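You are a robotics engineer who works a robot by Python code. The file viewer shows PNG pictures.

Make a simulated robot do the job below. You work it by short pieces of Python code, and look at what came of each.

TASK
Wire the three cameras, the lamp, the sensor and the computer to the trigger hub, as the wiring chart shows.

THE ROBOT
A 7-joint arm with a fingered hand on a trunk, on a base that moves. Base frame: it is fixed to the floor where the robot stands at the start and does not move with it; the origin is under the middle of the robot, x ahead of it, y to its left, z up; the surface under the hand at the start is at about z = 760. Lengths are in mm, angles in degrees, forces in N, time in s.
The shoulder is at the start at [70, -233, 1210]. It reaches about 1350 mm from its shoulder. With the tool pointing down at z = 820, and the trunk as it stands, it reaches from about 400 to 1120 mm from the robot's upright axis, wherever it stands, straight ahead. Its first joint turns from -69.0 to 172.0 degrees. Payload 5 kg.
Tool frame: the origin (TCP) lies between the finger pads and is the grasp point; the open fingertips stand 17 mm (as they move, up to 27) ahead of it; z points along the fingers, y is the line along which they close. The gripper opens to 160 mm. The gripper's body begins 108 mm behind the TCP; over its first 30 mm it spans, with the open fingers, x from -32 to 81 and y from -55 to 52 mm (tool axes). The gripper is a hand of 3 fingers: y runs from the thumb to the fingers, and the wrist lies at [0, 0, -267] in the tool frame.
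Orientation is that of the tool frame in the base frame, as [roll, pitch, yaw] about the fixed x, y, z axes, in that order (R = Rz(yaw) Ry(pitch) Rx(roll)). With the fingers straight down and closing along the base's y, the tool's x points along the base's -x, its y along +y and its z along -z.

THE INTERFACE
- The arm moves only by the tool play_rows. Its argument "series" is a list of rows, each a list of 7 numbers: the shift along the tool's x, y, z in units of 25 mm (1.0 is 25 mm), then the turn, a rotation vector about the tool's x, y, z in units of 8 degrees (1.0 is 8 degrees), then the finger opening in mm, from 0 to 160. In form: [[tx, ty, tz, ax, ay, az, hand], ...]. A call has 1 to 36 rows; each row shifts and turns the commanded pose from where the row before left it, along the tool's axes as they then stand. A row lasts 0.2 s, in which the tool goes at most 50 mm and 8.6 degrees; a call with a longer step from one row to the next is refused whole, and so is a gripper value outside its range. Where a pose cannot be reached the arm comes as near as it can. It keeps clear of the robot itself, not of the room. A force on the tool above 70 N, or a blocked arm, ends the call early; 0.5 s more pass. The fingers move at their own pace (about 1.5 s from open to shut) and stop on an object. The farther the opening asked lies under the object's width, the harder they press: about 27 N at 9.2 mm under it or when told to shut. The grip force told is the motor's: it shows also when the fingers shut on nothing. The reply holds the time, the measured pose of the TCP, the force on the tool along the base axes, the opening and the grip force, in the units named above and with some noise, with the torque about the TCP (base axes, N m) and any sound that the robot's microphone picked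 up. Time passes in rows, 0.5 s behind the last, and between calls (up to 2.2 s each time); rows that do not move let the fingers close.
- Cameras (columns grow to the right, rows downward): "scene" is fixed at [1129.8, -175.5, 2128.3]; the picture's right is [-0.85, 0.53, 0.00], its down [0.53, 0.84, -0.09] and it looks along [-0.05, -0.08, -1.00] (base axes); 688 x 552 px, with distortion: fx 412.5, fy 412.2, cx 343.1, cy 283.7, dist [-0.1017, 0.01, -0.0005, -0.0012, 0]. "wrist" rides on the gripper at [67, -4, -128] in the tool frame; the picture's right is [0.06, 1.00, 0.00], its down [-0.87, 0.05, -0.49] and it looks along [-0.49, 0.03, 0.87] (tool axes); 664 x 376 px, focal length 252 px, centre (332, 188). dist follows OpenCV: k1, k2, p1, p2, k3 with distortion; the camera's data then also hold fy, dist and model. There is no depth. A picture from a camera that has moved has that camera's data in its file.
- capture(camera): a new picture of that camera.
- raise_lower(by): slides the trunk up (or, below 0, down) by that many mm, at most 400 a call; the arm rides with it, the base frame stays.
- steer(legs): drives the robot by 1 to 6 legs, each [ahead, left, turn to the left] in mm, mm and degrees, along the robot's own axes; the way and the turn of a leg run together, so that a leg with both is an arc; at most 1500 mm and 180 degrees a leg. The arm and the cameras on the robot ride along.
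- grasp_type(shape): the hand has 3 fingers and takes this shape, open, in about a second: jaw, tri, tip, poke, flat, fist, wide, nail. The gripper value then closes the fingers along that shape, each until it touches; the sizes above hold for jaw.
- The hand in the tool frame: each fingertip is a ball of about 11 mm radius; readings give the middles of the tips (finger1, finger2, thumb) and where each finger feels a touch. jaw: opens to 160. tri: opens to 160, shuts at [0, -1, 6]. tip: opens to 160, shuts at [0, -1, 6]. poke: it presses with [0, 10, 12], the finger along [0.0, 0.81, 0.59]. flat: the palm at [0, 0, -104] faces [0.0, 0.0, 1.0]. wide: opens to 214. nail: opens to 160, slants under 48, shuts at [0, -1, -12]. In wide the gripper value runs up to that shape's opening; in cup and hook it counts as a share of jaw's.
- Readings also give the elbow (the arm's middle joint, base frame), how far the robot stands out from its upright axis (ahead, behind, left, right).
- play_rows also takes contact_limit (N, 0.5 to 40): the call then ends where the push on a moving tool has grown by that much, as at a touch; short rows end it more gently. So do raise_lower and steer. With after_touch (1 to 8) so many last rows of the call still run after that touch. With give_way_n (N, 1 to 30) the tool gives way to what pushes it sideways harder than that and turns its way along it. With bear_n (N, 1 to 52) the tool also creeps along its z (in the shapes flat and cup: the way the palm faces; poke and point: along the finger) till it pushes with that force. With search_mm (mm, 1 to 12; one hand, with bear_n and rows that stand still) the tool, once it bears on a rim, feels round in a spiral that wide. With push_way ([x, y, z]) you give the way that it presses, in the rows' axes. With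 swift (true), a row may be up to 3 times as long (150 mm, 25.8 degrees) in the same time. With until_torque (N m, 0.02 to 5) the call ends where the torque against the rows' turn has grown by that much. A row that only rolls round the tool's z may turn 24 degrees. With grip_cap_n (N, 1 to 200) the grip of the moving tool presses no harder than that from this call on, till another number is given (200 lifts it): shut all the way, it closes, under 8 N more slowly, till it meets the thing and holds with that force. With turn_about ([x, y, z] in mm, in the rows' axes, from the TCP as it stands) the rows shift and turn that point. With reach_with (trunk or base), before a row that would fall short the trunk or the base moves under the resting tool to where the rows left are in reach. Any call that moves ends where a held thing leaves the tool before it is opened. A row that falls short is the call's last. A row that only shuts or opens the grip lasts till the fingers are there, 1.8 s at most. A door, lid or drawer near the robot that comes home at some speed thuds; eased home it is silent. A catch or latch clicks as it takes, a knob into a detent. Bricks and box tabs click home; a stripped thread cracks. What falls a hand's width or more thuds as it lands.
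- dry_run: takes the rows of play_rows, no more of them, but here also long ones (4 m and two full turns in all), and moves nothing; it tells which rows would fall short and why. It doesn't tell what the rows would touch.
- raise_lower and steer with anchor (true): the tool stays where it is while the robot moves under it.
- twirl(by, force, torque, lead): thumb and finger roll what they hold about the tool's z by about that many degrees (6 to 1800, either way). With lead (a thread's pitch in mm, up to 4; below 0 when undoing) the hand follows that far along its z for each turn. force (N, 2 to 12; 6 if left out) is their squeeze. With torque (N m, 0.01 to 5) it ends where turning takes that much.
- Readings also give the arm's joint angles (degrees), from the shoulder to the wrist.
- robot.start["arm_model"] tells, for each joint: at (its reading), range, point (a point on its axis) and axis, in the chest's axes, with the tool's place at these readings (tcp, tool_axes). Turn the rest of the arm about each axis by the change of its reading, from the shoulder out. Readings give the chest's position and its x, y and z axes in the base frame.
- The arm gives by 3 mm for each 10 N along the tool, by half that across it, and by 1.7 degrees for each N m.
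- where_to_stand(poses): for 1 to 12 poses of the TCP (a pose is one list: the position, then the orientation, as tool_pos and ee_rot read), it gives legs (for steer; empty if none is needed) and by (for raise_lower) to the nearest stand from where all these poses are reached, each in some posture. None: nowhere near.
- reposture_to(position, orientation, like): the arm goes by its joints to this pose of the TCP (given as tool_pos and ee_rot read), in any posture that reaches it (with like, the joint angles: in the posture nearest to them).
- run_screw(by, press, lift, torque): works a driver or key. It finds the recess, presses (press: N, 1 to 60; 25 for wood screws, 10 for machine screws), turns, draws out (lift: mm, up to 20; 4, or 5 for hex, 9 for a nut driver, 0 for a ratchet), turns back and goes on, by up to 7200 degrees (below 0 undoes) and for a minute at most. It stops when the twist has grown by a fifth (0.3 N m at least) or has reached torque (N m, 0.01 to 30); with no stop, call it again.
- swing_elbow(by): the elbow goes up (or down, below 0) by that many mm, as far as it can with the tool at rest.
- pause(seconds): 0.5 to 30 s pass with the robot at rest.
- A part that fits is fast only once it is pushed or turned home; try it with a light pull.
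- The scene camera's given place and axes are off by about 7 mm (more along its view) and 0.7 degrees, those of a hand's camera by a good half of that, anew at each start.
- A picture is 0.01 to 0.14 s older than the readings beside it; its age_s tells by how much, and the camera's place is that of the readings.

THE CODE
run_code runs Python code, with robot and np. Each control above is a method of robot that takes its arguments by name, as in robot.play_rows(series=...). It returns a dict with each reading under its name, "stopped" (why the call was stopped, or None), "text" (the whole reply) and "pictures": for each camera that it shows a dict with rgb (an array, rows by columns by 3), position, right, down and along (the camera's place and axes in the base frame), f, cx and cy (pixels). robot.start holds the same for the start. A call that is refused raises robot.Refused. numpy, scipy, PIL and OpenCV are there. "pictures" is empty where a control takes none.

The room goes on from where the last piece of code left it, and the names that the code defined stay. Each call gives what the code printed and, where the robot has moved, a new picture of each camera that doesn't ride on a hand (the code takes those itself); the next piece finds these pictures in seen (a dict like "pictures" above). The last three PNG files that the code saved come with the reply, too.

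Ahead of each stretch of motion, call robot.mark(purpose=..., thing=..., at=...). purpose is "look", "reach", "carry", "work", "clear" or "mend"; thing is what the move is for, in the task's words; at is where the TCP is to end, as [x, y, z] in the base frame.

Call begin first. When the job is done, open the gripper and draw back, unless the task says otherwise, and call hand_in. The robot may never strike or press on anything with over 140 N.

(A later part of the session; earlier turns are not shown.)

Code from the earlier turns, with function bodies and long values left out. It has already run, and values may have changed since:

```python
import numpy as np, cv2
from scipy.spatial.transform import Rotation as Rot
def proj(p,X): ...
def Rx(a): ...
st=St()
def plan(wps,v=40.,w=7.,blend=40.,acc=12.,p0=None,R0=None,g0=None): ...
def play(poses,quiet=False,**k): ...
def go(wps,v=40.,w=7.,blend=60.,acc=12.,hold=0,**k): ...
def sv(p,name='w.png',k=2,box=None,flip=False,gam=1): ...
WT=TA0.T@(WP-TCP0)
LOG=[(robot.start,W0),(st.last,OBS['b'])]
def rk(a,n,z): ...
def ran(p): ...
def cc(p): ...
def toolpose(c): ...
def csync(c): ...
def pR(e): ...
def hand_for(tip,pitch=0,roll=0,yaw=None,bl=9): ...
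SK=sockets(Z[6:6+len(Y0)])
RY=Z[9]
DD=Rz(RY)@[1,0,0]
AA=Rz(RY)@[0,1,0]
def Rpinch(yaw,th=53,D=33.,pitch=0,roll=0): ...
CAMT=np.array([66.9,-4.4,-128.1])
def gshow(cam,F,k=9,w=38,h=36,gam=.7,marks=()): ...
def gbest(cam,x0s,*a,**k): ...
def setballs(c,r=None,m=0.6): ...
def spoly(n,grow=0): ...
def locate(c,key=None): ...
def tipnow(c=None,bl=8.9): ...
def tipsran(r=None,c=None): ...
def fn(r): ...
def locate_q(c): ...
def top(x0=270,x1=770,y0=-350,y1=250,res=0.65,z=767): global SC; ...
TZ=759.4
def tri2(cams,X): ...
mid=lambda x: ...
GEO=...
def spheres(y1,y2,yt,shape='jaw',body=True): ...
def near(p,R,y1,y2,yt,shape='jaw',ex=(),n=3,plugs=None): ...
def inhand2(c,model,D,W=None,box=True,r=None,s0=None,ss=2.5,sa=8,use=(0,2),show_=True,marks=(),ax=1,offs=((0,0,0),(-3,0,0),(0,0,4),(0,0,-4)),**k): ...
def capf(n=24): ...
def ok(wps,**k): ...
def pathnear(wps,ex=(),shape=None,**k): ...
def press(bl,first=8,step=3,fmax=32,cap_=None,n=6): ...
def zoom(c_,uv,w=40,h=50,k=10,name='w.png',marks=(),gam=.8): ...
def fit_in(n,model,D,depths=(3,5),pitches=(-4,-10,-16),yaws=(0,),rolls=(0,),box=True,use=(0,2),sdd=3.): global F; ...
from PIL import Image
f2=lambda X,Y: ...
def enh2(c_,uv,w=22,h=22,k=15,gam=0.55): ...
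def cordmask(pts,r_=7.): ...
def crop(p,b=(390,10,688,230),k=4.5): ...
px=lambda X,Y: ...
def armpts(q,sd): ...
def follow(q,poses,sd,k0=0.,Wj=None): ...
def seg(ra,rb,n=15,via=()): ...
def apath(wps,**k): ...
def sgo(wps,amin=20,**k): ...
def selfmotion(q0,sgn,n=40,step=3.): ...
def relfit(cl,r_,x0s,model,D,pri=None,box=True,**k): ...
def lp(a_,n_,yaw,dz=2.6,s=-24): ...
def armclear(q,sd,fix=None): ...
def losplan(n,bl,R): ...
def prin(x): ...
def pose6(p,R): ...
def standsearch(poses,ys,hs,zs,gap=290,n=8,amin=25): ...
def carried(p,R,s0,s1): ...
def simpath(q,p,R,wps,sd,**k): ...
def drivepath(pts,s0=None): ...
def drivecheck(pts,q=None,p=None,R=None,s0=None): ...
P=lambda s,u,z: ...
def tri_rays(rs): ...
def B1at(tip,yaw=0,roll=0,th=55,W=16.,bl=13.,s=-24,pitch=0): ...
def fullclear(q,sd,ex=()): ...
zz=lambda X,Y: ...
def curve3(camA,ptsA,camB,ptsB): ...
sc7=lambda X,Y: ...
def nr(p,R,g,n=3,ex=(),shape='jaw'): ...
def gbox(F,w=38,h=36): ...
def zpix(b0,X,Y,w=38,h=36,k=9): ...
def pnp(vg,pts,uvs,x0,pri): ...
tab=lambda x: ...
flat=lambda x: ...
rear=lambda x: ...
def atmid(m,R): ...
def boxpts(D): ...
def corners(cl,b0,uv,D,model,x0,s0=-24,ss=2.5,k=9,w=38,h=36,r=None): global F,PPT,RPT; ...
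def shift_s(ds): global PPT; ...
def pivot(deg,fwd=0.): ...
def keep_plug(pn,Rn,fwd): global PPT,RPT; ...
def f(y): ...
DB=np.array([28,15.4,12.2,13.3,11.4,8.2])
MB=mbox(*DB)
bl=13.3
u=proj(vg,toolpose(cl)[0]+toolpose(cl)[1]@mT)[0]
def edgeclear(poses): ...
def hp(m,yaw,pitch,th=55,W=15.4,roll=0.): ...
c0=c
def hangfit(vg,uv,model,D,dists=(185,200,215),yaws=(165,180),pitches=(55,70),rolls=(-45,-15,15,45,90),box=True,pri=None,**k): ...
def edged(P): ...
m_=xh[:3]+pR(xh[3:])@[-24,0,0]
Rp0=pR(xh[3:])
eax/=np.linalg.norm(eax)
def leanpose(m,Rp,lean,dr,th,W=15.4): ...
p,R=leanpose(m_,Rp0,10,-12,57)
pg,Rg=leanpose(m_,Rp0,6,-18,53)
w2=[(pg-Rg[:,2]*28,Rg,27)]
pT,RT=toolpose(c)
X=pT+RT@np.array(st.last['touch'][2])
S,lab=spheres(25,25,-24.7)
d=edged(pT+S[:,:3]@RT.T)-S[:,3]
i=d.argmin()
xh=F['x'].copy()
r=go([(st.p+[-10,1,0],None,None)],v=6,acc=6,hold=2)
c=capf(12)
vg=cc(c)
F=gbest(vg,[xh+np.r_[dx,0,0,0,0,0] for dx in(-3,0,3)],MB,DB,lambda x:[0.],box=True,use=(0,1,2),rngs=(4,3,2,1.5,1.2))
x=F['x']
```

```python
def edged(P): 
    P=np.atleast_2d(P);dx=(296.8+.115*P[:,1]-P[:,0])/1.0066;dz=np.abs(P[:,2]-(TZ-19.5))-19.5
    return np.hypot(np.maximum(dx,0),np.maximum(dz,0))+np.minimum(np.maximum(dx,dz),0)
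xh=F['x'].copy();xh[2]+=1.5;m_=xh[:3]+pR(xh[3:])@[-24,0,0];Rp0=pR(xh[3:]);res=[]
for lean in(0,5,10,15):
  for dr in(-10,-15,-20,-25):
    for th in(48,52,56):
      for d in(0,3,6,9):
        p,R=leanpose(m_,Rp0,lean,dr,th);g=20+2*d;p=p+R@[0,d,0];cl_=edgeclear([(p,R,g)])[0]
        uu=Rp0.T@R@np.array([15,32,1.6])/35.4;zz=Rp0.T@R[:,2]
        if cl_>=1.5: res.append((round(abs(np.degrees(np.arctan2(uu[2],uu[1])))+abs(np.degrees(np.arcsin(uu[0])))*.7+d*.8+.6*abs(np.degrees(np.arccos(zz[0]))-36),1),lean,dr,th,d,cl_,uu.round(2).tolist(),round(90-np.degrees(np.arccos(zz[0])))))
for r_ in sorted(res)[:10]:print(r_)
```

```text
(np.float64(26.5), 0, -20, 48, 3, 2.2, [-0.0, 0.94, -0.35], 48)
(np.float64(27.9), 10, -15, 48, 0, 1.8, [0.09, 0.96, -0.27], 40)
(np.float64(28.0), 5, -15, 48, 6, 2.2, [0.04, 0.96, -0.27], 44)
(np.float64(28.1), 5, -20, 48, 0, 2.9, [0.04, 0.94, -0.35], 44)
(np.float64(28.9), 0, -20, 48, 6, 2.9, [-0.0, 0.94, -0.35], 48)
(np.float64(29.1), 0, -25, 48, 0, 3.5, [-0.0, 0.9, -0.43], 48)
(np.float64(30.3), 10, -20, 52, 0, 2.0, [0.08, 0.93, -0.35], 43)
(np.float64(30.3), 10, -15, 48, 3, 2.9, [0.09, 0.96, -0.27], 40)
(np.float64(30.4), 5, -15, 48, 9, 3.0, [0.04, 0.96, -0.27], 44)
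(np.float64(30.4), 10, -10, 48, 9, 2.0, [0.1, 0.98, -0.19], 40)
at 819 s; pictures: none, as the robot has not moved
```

```python
pg,Rg=leanpose(m_,Rp0,0,-24,49);pg=pg+Rg@[0,2,0]
robot.mark(purpose='reach',thing='blue lead',at=pg.tolist())
w2=[(pg-Rg[:,2]*12+[-4,0,0],Rg,24),(pg,Rg,23)];print([edgeclear([q]) for q in plan(w2,v=5,w=3,blend=4)])
r=sgo(w2,v=5,w=3,acc=3,blend=4,hold=2,contact_limit=3);print(r['fingertips'],r.get('touch'))
c=capf(12);vg=cc(c);setballs(c);pT,RT=toolpose(c)
F=gbest(vg,[xh+np.r_[dx,0,0,0,0,0] for dx in(-3,0,3)],MB,DB,lambda x:[0.],box=True,use=(0,1,2),rngs=(4,3,2,1.5,1.2));x=F['x'];print(F['sc'],x,F['sd'])
print('balls',[(pR(x[3:]).T@(pT+RT@np.array(t)-x[:3])).round(1).tolist() for t in r['fingertips']],'closed mid',pR(x[3:]).T@(pT+RT@[7.5,0,5.3]-x[:3]));Image.fromarray(gshow(vg,F)).save('f.png')
```

```text
[(4.4, 'th2.0'), (5.0, 'th2.0'), (4.8, 'th2.0'), (3.6, 'th2.0'), (2.7, 'th2.0'), (2.9, 'th2.0')]
7 clear (174, 'chart') | every row is in reach
arm ((255, 'chart'), 31, array([  14.,   61.,  -60.,   97.,  -44.,  -57., -101.]))
t 821.0 pos [243.0, -118.3, 661.8] rot [179.4, -24.5, -53.2] F [-0.4, 0.5, -1.0] M [-0.02, -0.01, 0.03] w 22.3 gf 0.1 stop None
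[[14.4, 23.0, 7.8], [-15.5, 21.7, 6.6], [0.1, -24.7, 4.8]] None
69.33650032777152 [ 241.71 -124.57  636.58  172.92   69.1    48.45] [0.11 0.08 0.55 0.62 0.35 0.57]
balls [[-20.9, 24.9, -7.4], [-3.9, 20.7, 16.9], [-26.3, -22.0, 8.8]] closed mid [-24.33   2.5    1.06]
at 821 s; pictures: scene, f.png
```

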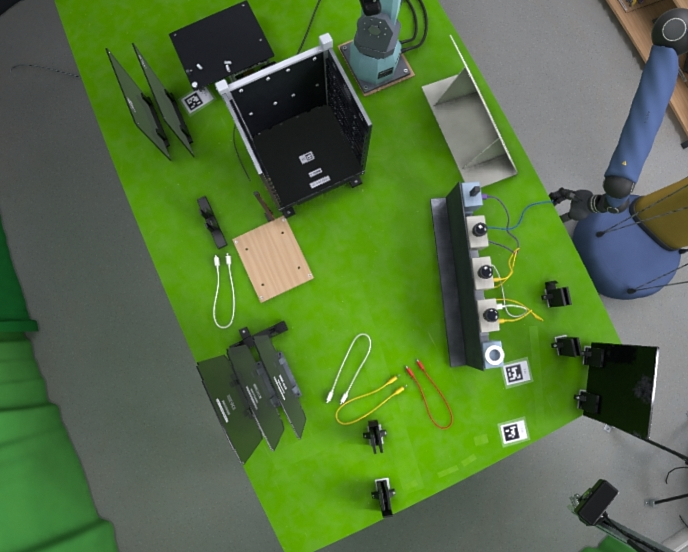

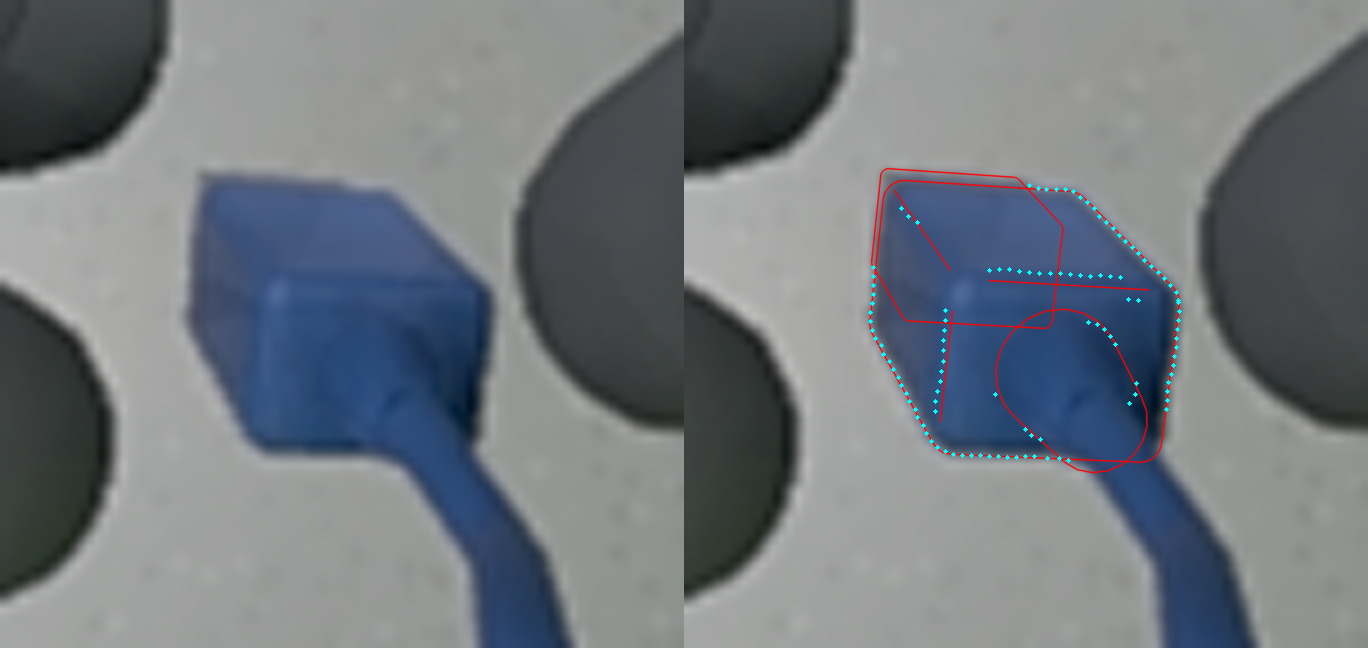

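```python
dx=pR(x[3:])[:,0]
r=play([(st.p+dx*0.8,st.R,23.),(st.p+dx*0.8,st.R,0.),(st.p+dx*0.8,st.R,0.)],grip_cap_n=4,quiet=True);print(r['stopped'],r['finger_force'],r['fingertips'],r.get('touch'))
c=capf(12);vg=cc(c);setballs(c);pT,RT=toolpose(c)
F=relfit(c,r,[x+[0,0,0,0,dp,dr] for dr in(0,-10,-20) for dp in(-6,0,6)],MB,DB);x=F['x'];Image.fromarray(gshow(vg,F)).save('f.png')
t=np.array(r['fingertips']);uu=pR(x[3:]).T@RT@(t[0]-t[2]);print(uu,np.degrees(np.arctan2(uu[2],uu[1])),90-np.degrees(np.arccos((pR(x[3:]).T@RT)[0,2])))
```

```text
None 4.1 [[14.5, 16.2, 7.8], [-14.9, 8.7, 4.8], [0.6, -15.2, 5.5]] [[11.9, 8.8, 8.1], None, [3.9, -5.0, 4.4]]
sc 31 [-253.66  361.79  635.01] [207.02  69.51  33.81] [0.18 0.09 1.17 1.23 0.53 1.79] balls [[-24.3, 15.8, 0.6], [-11.7, -3.1, 21.0], [-26.7, -18.5, 2.3]]
[ 2.38 34.29 -1.66] -2.767177847126381 50.30530033784515
at 822 s; pictures: scene, f.png
```

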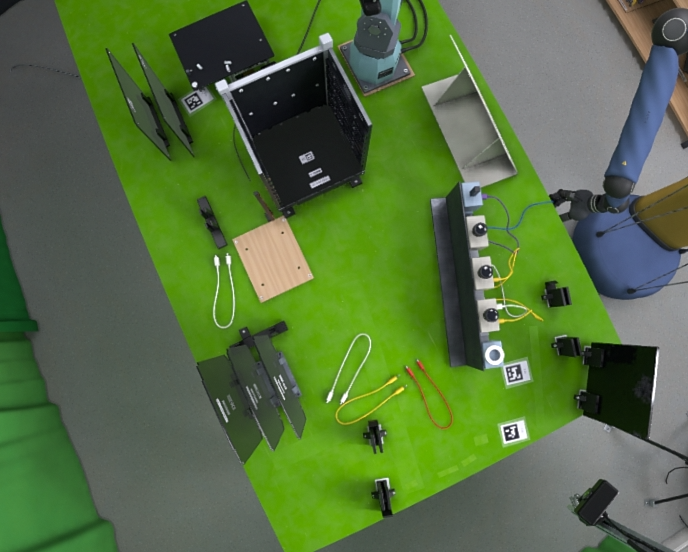

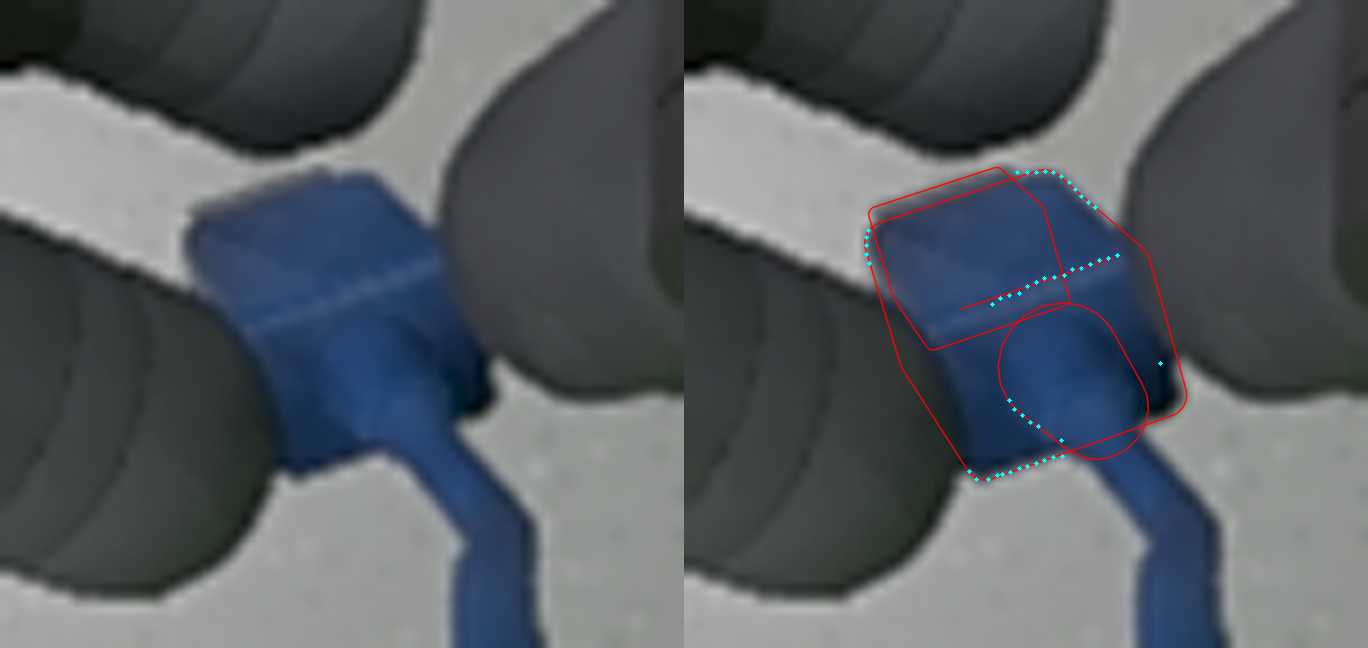

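```python
RPT,PPT=RT.T@pR(x[3:]),RT.T@(x[:3]-pT);csync(c);mT=(t[0]+t[2])/2
def hq(m,yaw,pitch,roll=0):
    R=pR([yaw,pitch,roll])@RPT.T;return np.array(m,float)-R@mT,R,0.
S_=SK['PC']
w3=[(st.p+[-22,0,6],None,0.),hq([205,-140,760],150,55,10),hq([225,-160,835],85,25),hq([320,-185,850],10,8),hq(rk(-243,190,825),RY,0),hq(rk(-243,110,806),RY,0),hand_for(S_-DD*10-[0,0,1.5],bl=bl)+(0.,)]
ps=plan(w3,v=28,blend=30);print(len(ps),edgeclear(ps[2:]),ok(w3,v=28,blend=30),apath(w3,v=28,blend=30))
o=[]
for p,R,g in ps[12:]: o+=near(p,R,16,6,-15,'jaw',n=4)
b={}
for d,k_,l in sorted(o): b.setdefault(k_,(d,l))
print(b)
```

```text
37 clear (47, 'chart') | every row is in reach
37 (21.9, 'th2.0') True ((119, 'chart'), 23, array([  6.,  64., -39.,  89.,   1., -49.,  30.]))
{'chartbase': (21.5, 'th2.0'), 'hub': (25.1, 'f20.0'), 'plate': (33.5, 'thnail'), 'chart': (35.0, 'th2.0'), 'H_LINK': (36.3, 'f11.0'), 'table': (37.4, 'f1nail'), 'OUT': (78.5, 'f21.0')}
at 822 s; pictures: scene
```

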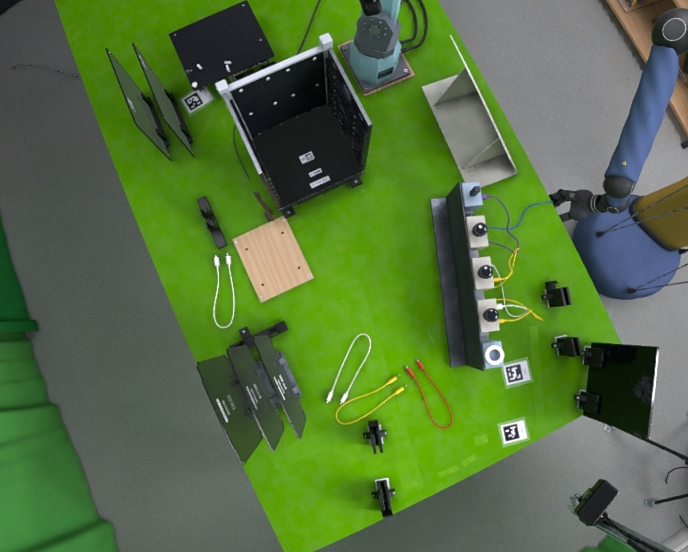

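```python
robot.mark(purpose='carry',thing='blue lead to COMPUTER LINK',at=w3[-1][0].tolist())
w4=w3[:5]+[hq(rk(-243,140,810),RY,0)]
r=sgo(w4,v=28,blend=30,acc=7,hold=1,grip_cap_n=8);print(r['fingertips'],r.get('touch'))
c=capf(10);sv(c,'w.png',2,flip=True);cl=locate(c);top(200,700,-400,150,0.6)
```

```text
35 clear (92, 'chart') | every row is in reach
arm ((191, 'chart'), 23, array([ -0.,  67., -43.,  99.,  10., -55.,  30.]))
t 829.9 pos [440.7, -220.2, 817.6] rot [154.8, 45.0, 118.8] F [0.0, -0.4, 0.6] M [0.01, 0.03, 0.02] w 3.9 gf 7.6 stop None
[[14.4, 16.0, 6.4], [-14.7, 5.9, 4.4], [0.1, -13.2, 4.9]] [[11.7, 8.4, 7.2], None, [4.0, -6.3, 5.1]]
sockets ['B_DATA', 'H_D3'] shift [ 1.52  0.02 -1.12  0.05  0.03  0.12] res 0.13198649291581432
at 830 s; pictures: scene, w.png, o.png
```

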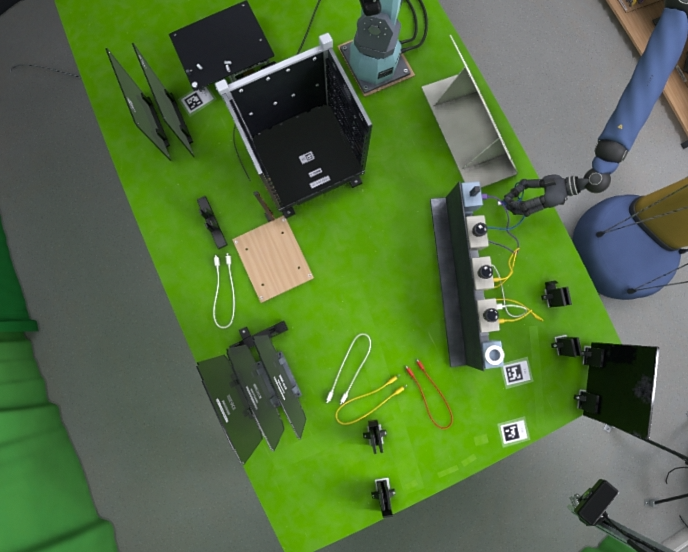

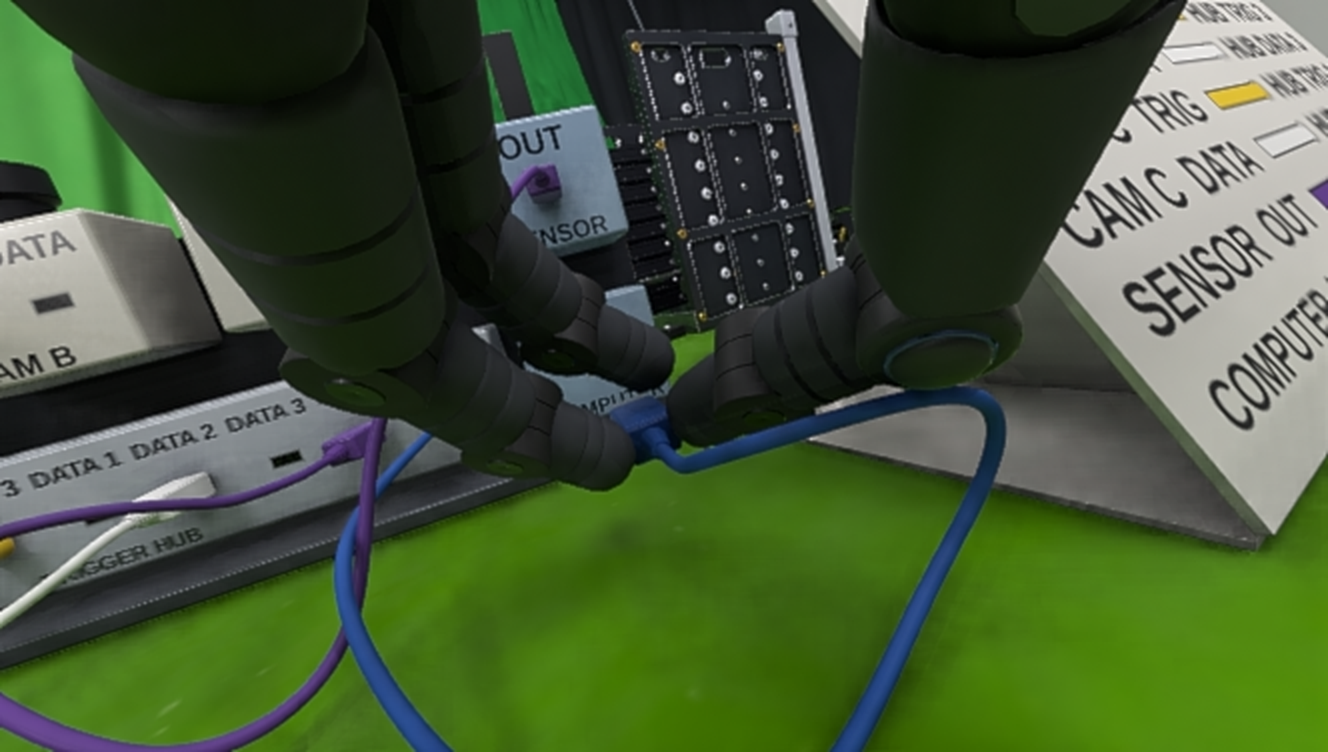

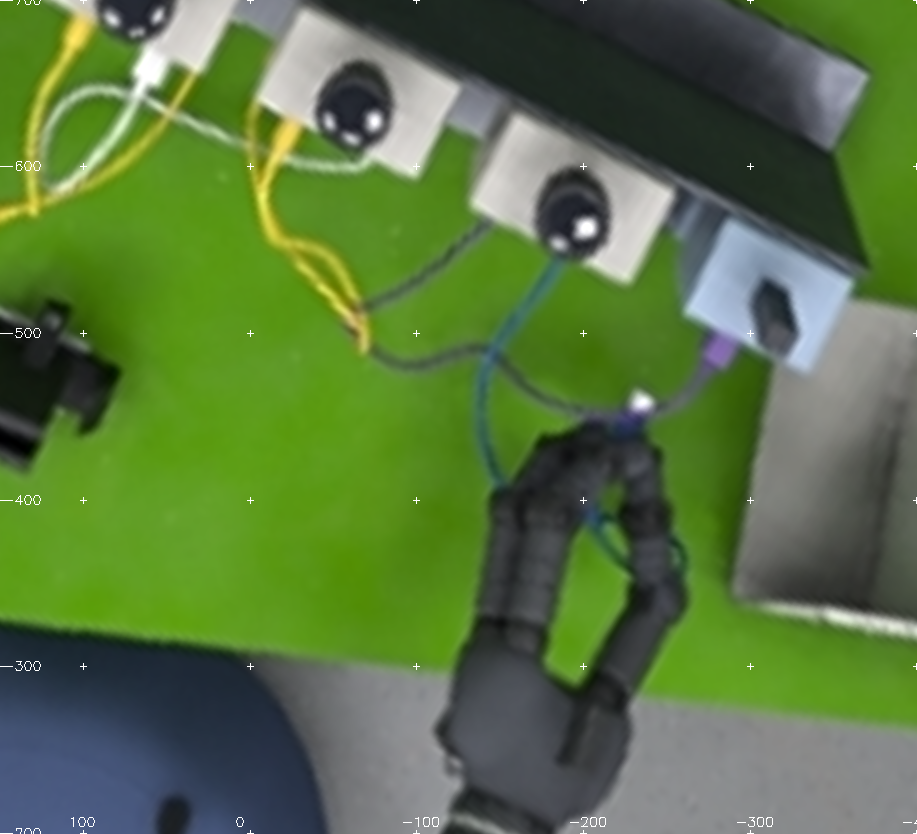

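```python
vg=cc(cl);F=inhand2(cl,MB,DB,s0=-27,ss=3,rngs=(3,2,1.5,1.2),offs=((0,0,0),(3,0,0),(0,0,4),(0,0,-4)))
Image.fromarray(zoom(vg,np.array(u)+[0,2],w=26,h=24,k=14,name=None,gam=.55)).save('f2.png')
```

```text
sc 22 a,n,z [-239.64  106.85  808.79] ypr [ 1.24 -8.55 -2.82] sd [0.78 0.5  0.37 0.42 0.59 1.  ] moved [ 5.49 -0.48  1.45] [ 0.78 -8.55 -2.58]
 touches in plug [[-30.4, 8.3, 4.1], [-31.5, -8.3, 5.8]] balls [[-30.3, 16.3, 5.3], [-15.4, -5.8, 21.1], [-31.3, -16.3, 6.2]]
at 830 s; pictures: f.png, f2.png
```

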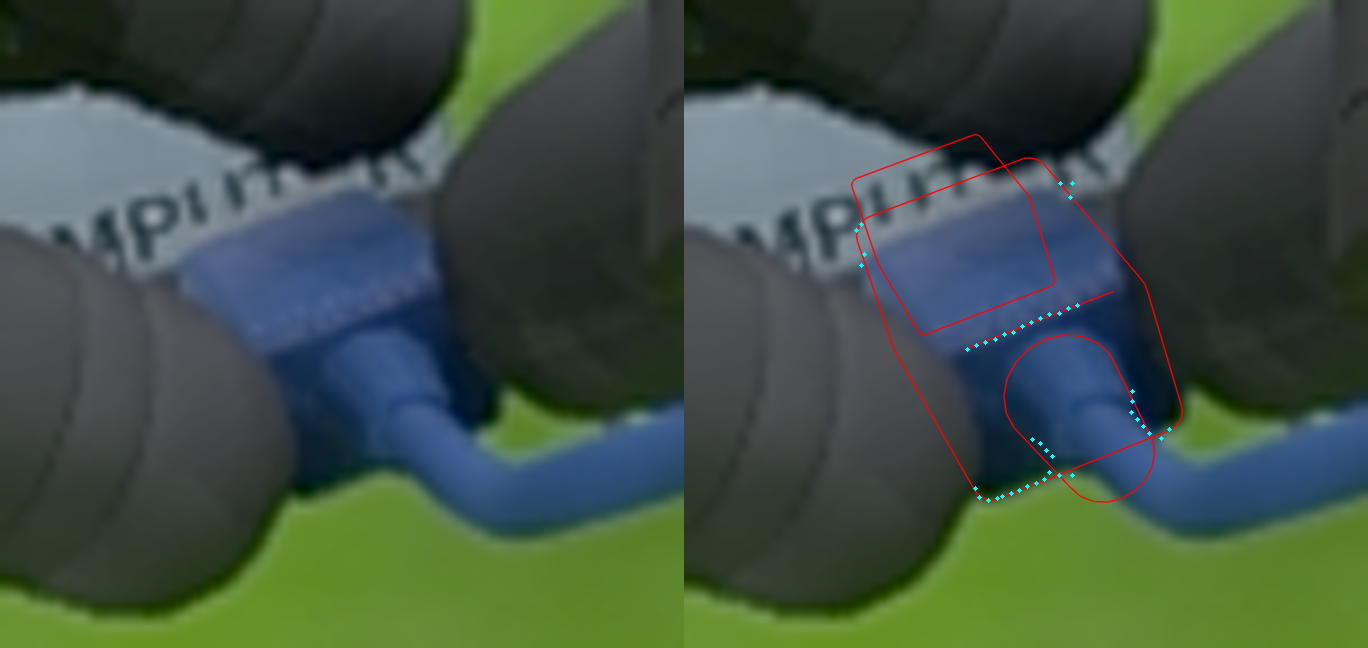

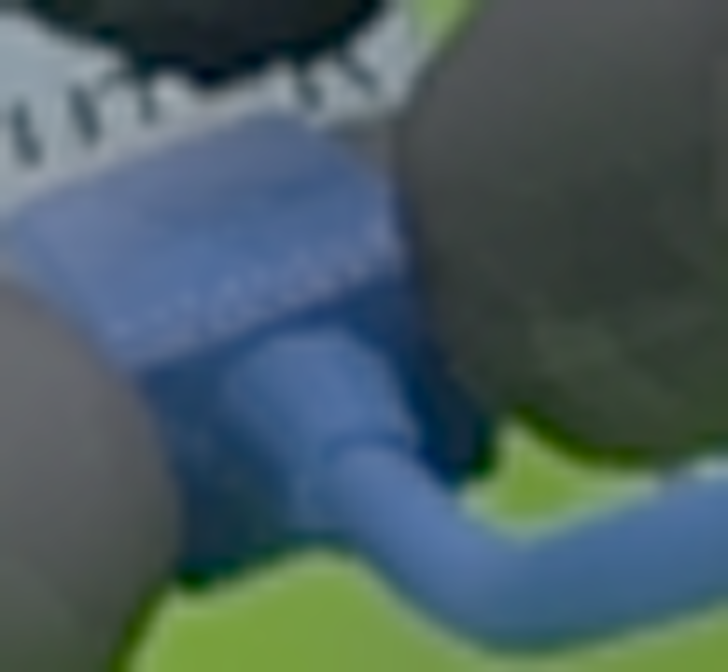

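```python
x=F['x'].copy();rr=x[:3]+pR(x[3:])@[-28,0,0];x[4]=-2.5;x[:3]=rr+pR(x[3:])@[28,0,0];o=np.array(vg['position']);x[:3]-=(x[:3]-o)/np.linalg.norm(x[:3]-o)*3.5
F=gbest(vg,[x],MB,DB,lambda y:[(y[:3]-x[:3])@DD/1.0],box=True,use=(0,2),rngs=(1.5,1.2,1.0));x=F['x'];pT,RT=toolpose(cl)
print(F['sc'],ran(x[:3]),x[3:]-[RY,0,0],[(pR(x[3:]).T@(pT+RT@np.array(t)-x[:3])).round(1).tolist() for t in st.last['fingertips']])
RPT,PPT=RT.T@pR(x[3:]),RT.T@(x[:3]-pT);csync(cl)
p1,R1=hand_for(S_-DD*10-[0,0,1.0],bl=bl);w4=[(p1-DD*30-[0,0,4],R1,0),(p1,R1,0)];print(pathnear(w4,v=12))
r=sgo(w4,v=12,acc=5,blend=15,hold=3,grip_cap_n=6);print(r['fingertips'],r.get('touch'))
c=capf(20);LOG.append((st.last,c));sv(c,'w.png',2,flip=True);cl=locate(c);vg=cc(cl)
F=inhand2(cl,MB,DB,s0=-27.5,ss=1,marks=proj(vg,spoly('PC'))[:-1],rngs=(2,1.5,1.2,1.0),offs=((0,0,0),))
Image.fromarray(zoom(vg,np.array(u)+[0,2],w=26,h=24,k=16,name=None,gam=.55)).save('f2.png')
```

```text
20.208649048969377 [-239.64  108.31  806.79] [ 0.59 -3.35  2.09] [[-29.2, 16.3, 3.1], [-15.7, -4.2, 21.9], [-30.0, -16.1, 6.6]]
[('chartbase', (25.2, 'th2.0')), ('hub', (27.9, 'f20.0')), ('H_LINK', (36.9, 'f11.0')), ('chart', (37.2, 'th2.0'))]
9 clear (51, 'chart') | every row is in reach
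arm ((123, 'chart'), 45, array([  6.,  64., -36.,  90.,  -8., -52.,  33.]))
t 832.4 pos [518.5, -257.9, 823.8] rot [159.3, 43.6, 121.2] F [-0.3, 0.8, 0.2] M [-0.04, -0.02, 0.05] w 4.9 gf 5.7 stop None
[[14.4, 16.0, 6.4], [-14.9, 6.7, 3.8], [0.4, -15.2, 6.2]] [[12.5, 8.4, 6.9], None, [3.5, -6.2, 5.2]]
sockets ['C_TRIG', 'H_D3'] shift [ 0.76  0.02  0.46 -0.    0.    0.  ] res 0.02552936828507768
sc 19 a,n,z [-240.91   26.78  811.84] ypr [0.37 0.17 3.8 ] sd [0.65 0.48 0.3  0.37 0.5  1.52] moved [-2.01  0.38  0.74] [0.55 0.45 3.6 ]
 touches in plug [[-27.8, 8.4, 0.7], [-28.0, -8.1, 5.4]] balls [[-27.0, 16.2, 1.1], [-13.9, -2.3, 22.0], [-28.1, -17.7, 5.2]]
at 832 s; pictures: scene, w.png, f.png, f2.png
```

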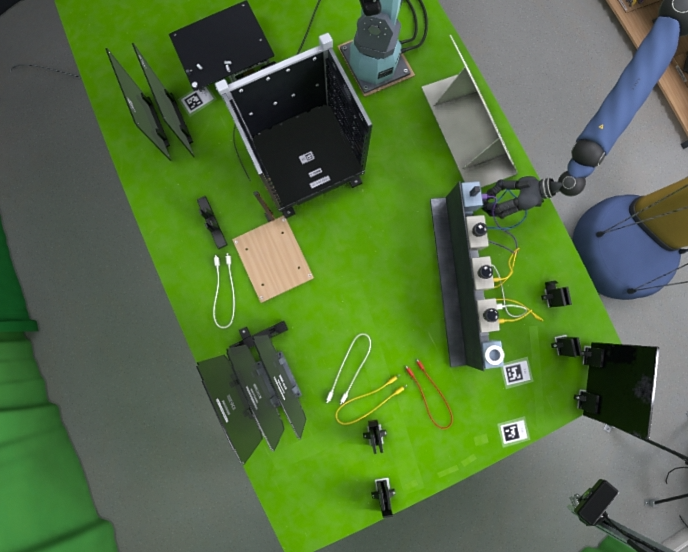

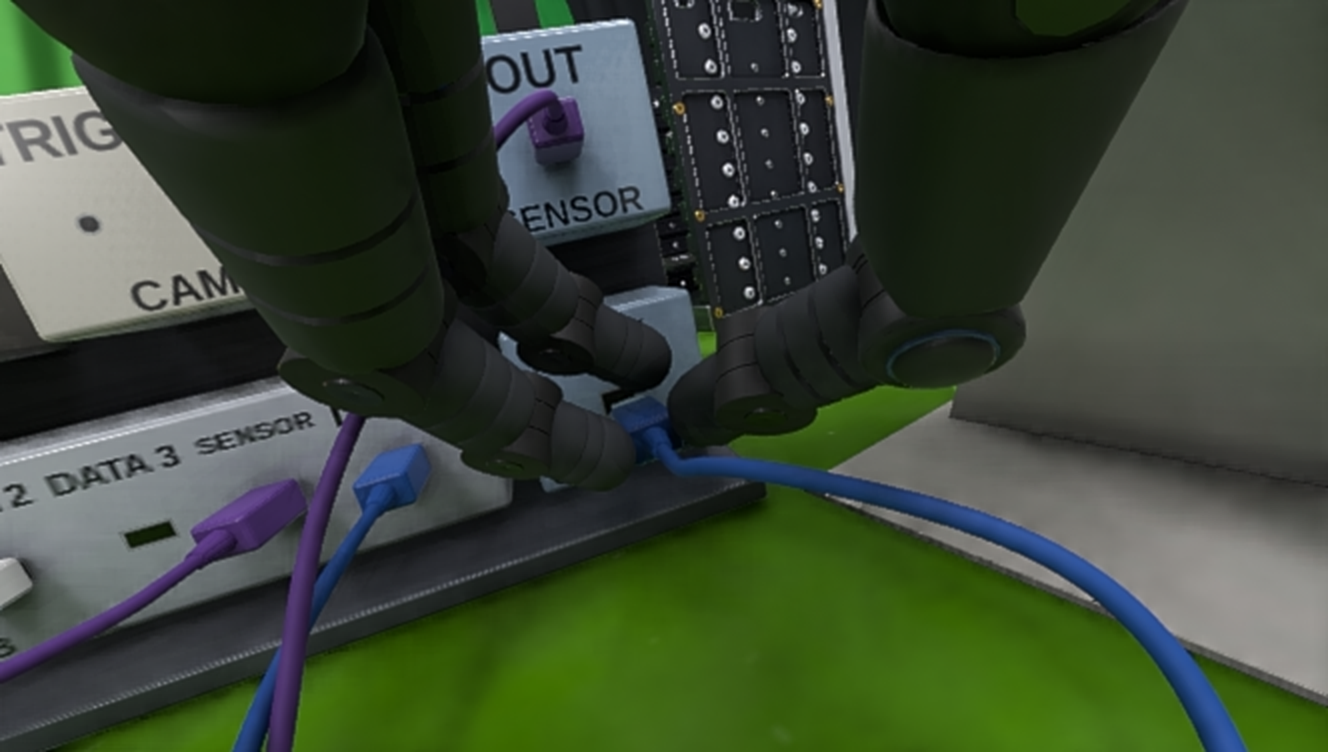

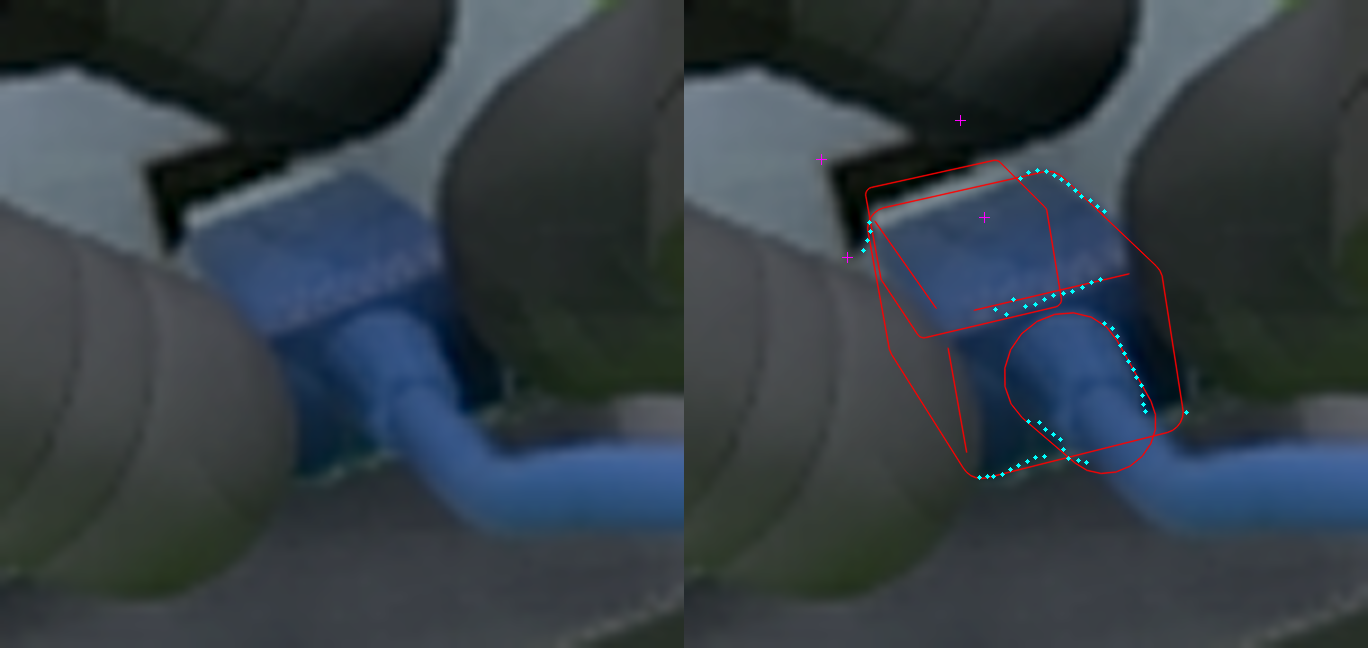

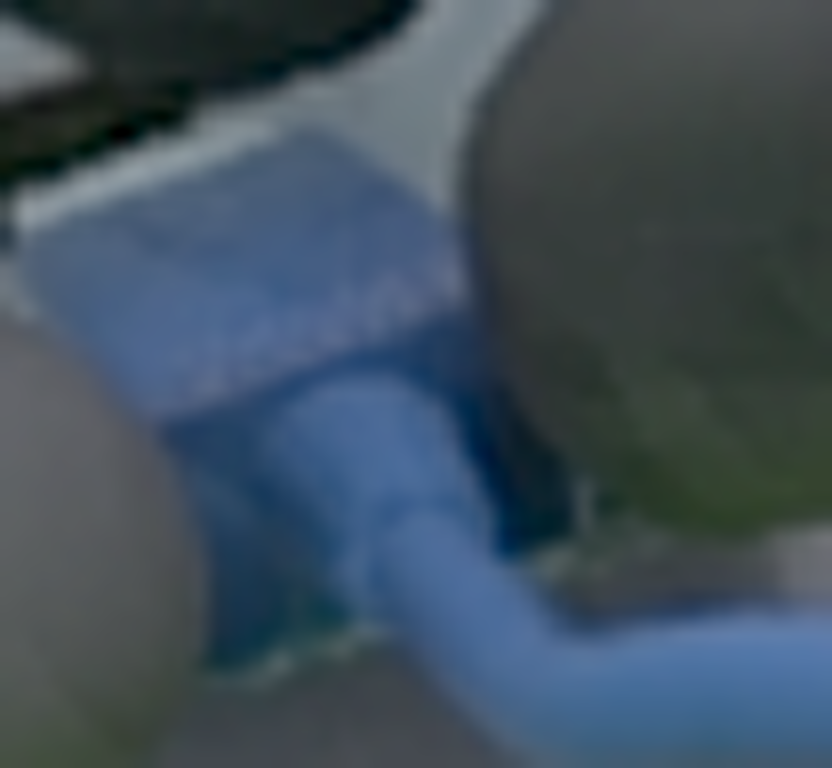

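```python
x=F['x'].copy();x[5]=-1.5;x[:3]+=-AA*0.6+[0,0,-0.5];pT,RT=toolpose(cl);RPT,PPT=RT.T@pR(x[3:]),RT.T@(x[:3]-pT);csync(cl)
robot.mark(purpose='work',thing='blue lead into COMPUTER LINK',at=hand_for(S_+DD*13.3,bl=bl)[0].tolist())
pa,Ra=hand_for(S_-DD*5,bl=bl);pb_,Rb_=hand_for(S_+DD*8,bl=bl);print(pathnear([(pa,Ra,0),(pb_+DD*6,Rb_,0)],v=3))
r=go([(pa,Ra,0),(pb_,Rb_,0)],v=3,acc=2,blend=2,hold=2,contact_limit=5,quiet=True)
c=capf(10);cl=locate(c);vg=cc(cl)
print(r['stopped'],'F',fn(r),'depth',ran(tipnow(cl,bl))-ran(S_),r['fingertips'],r.get('touch'),r.get('heard'),tipsran(c=cl).round(1))
Image.fromarray(zoom(vg,np.array(u)+[2,2],w=28,h=24,k=14,name=None,gam=.55,marks=proj(vg,spoly('PC'))[:-1])).save('f.png')
```

```text
[('hub', (1.9, 'f20.0')), ('tops', (16.5, 'f21.25')), ('chartbase', (17.6, 'th2.0')), ('OUT', (32.2, 'f21.75'))]
sockets [] shift [0. 0. 0. 0. 0. 0.] res None
None F [-0.52  2.99  0.34] depth [ 0.33 -6.46 -0.66] [[15.3, 15.4, 6.3], [-14.9, 6.7, 3.8], [0.4, -15.2, 6.2]] [[11.9, 8.5, 6.7], None, [3.7, -6.1, 4.0]] None [[-223.3   34.6  813.3]
 [-243.5   20.7  833.1]
 [-257.3   34.9  815. ]]
at 835 s; pictures: scene, f.png
```

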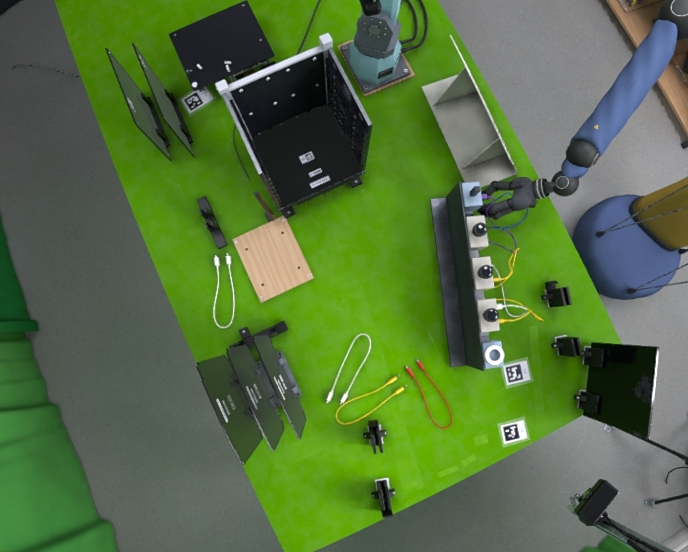

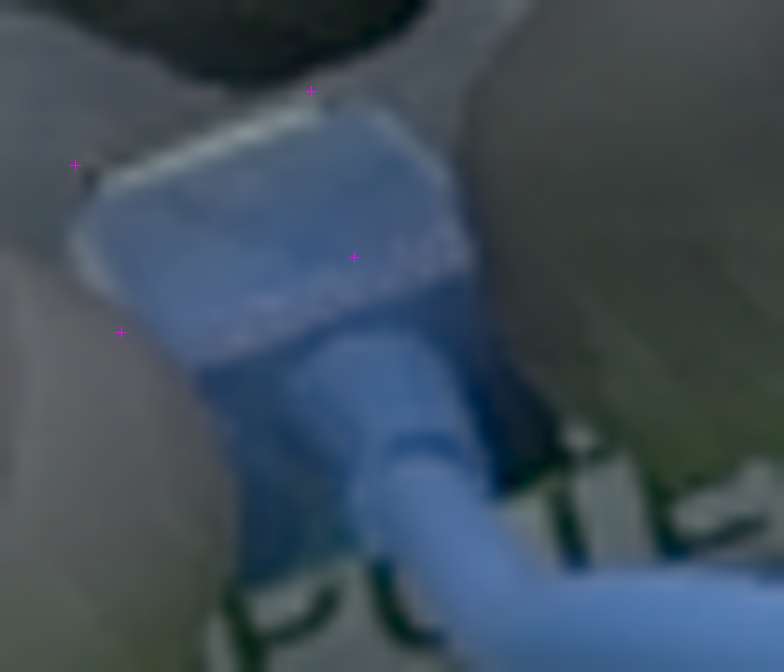

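```python
r=go([(st.p+DD*3,None,0)],v=2,acc=2,quiet=True,grip_cap_n=11)
cs=press(bl,first=6,step=2.5,fmax=14,n=3,cap_=17)
c=cs[-1];cl=locate_q(c);vg=cc(cl);print(tipsran(c=cl).round(1))
Image.fromarray(zoom(vg,np.array(u)+[2,2],w=28,h=24,k=14,name=None,gam=.55,marks=proj(vg,spoly('PC'))[:-1])).save('f.png')
```

```text
t 836.3 F [ 0.1 14.   0.9] gf 16.9 depth [  1.5 -11.2  -1.1] f2 [-247.6   19.7  832.8] [[13.1, 8.8, 6.9], None, [2.9, -5.3, 4.9]] None
t 837.2 F [-1.  13.2  1. ] gf 17.0 depth [  1.1 -15.8  -1.3] f2 [-248.1   15.1  832.6] [[12.4, 9.3, 7.7], None, [1.6, -4.3, 4.5]] None
t 838.1 F [-1.4 16.9  1.7] gf 17.3 depth [  1.2 -15.8  -1. ] f2 [-247.9   15.1  832.9] [[13.4, 9.6, 7.0], None, [1.9, -3.6, 4.0]] None
[[-222.7   24.5  813.4]
 [-247.9   15.1  832.9]
 [-254.7   26.1  817.2]]
at 838 s; pictures: scene, f.png
```

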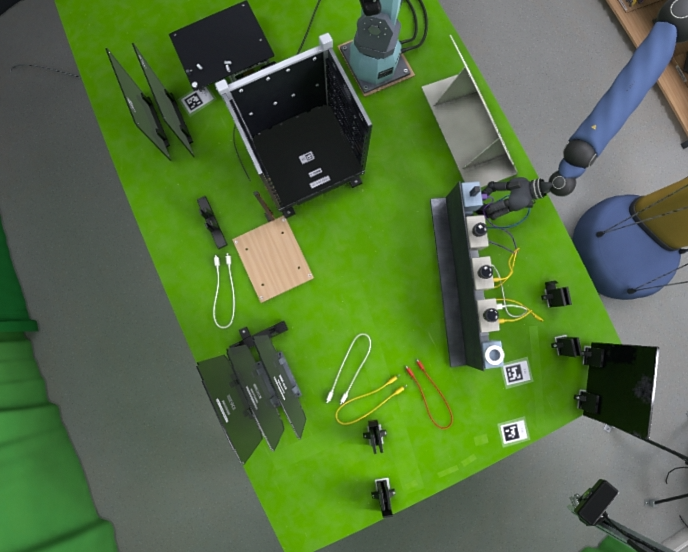

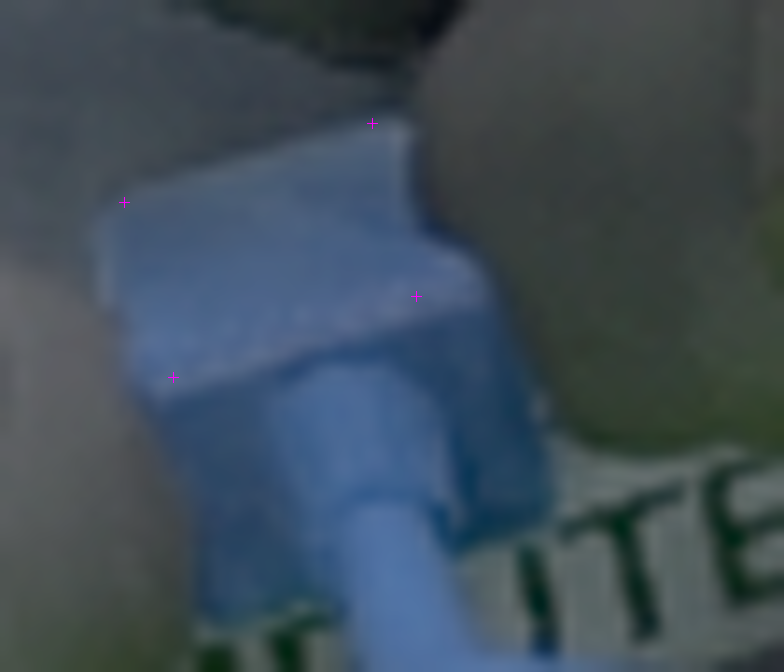

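```python
r=go([(st.p-DD*7,None,0)],v=4,acc=4,hold=2,quiet=True,grip_cap_n=10);print(fn(r),r['fingertips'],r.get('touch'),r.get('heard'))
c=capf(20);cl=locate(c);vg=cc(cl);setballs(cl);sv(c,'w.png',2,flip=True);print(tipsran(c=cl).round(1))
x=fit_in('PC',MB,DB,depths=(9,11,13),pitches=(0,-3,3),rolls=(0,),sdd=2.,use=(0,))
Image.fromarray(zoom(vg,np.array(u)+[0,0],w=28,h=26,k=14,name=None,gam=.55,marks=proj(vg,spoly('PC'))[:-1])).save('f2.png')
```

```text
[ 0.25  4.48 -0.17] [[14.5, 17.3, 8.7], [-14.5, 3.0, 3.8], [-0.1, -13.1, 4.1]] [[12.9, 8.6, 7.0], None, [3.5, -4.2, 5.0]] None
sockets [] shift [0. 0. 0. 0. 0. 0.] res None
[[-221.9   22.5  812.5]
 [-246.6   12.8  831.5]
 [-255.4   26.2  817. ]]
sc 19 front [-239.53    3.64  811.36] ypr [-5.4   0.61 -0.76] sd [0.75 0.52 0.31 0.6  0.43 1.11] relief [-236.14   39.48  811.74]
at 839 s; pictures: scene, w.png, f.png, f2.png
```

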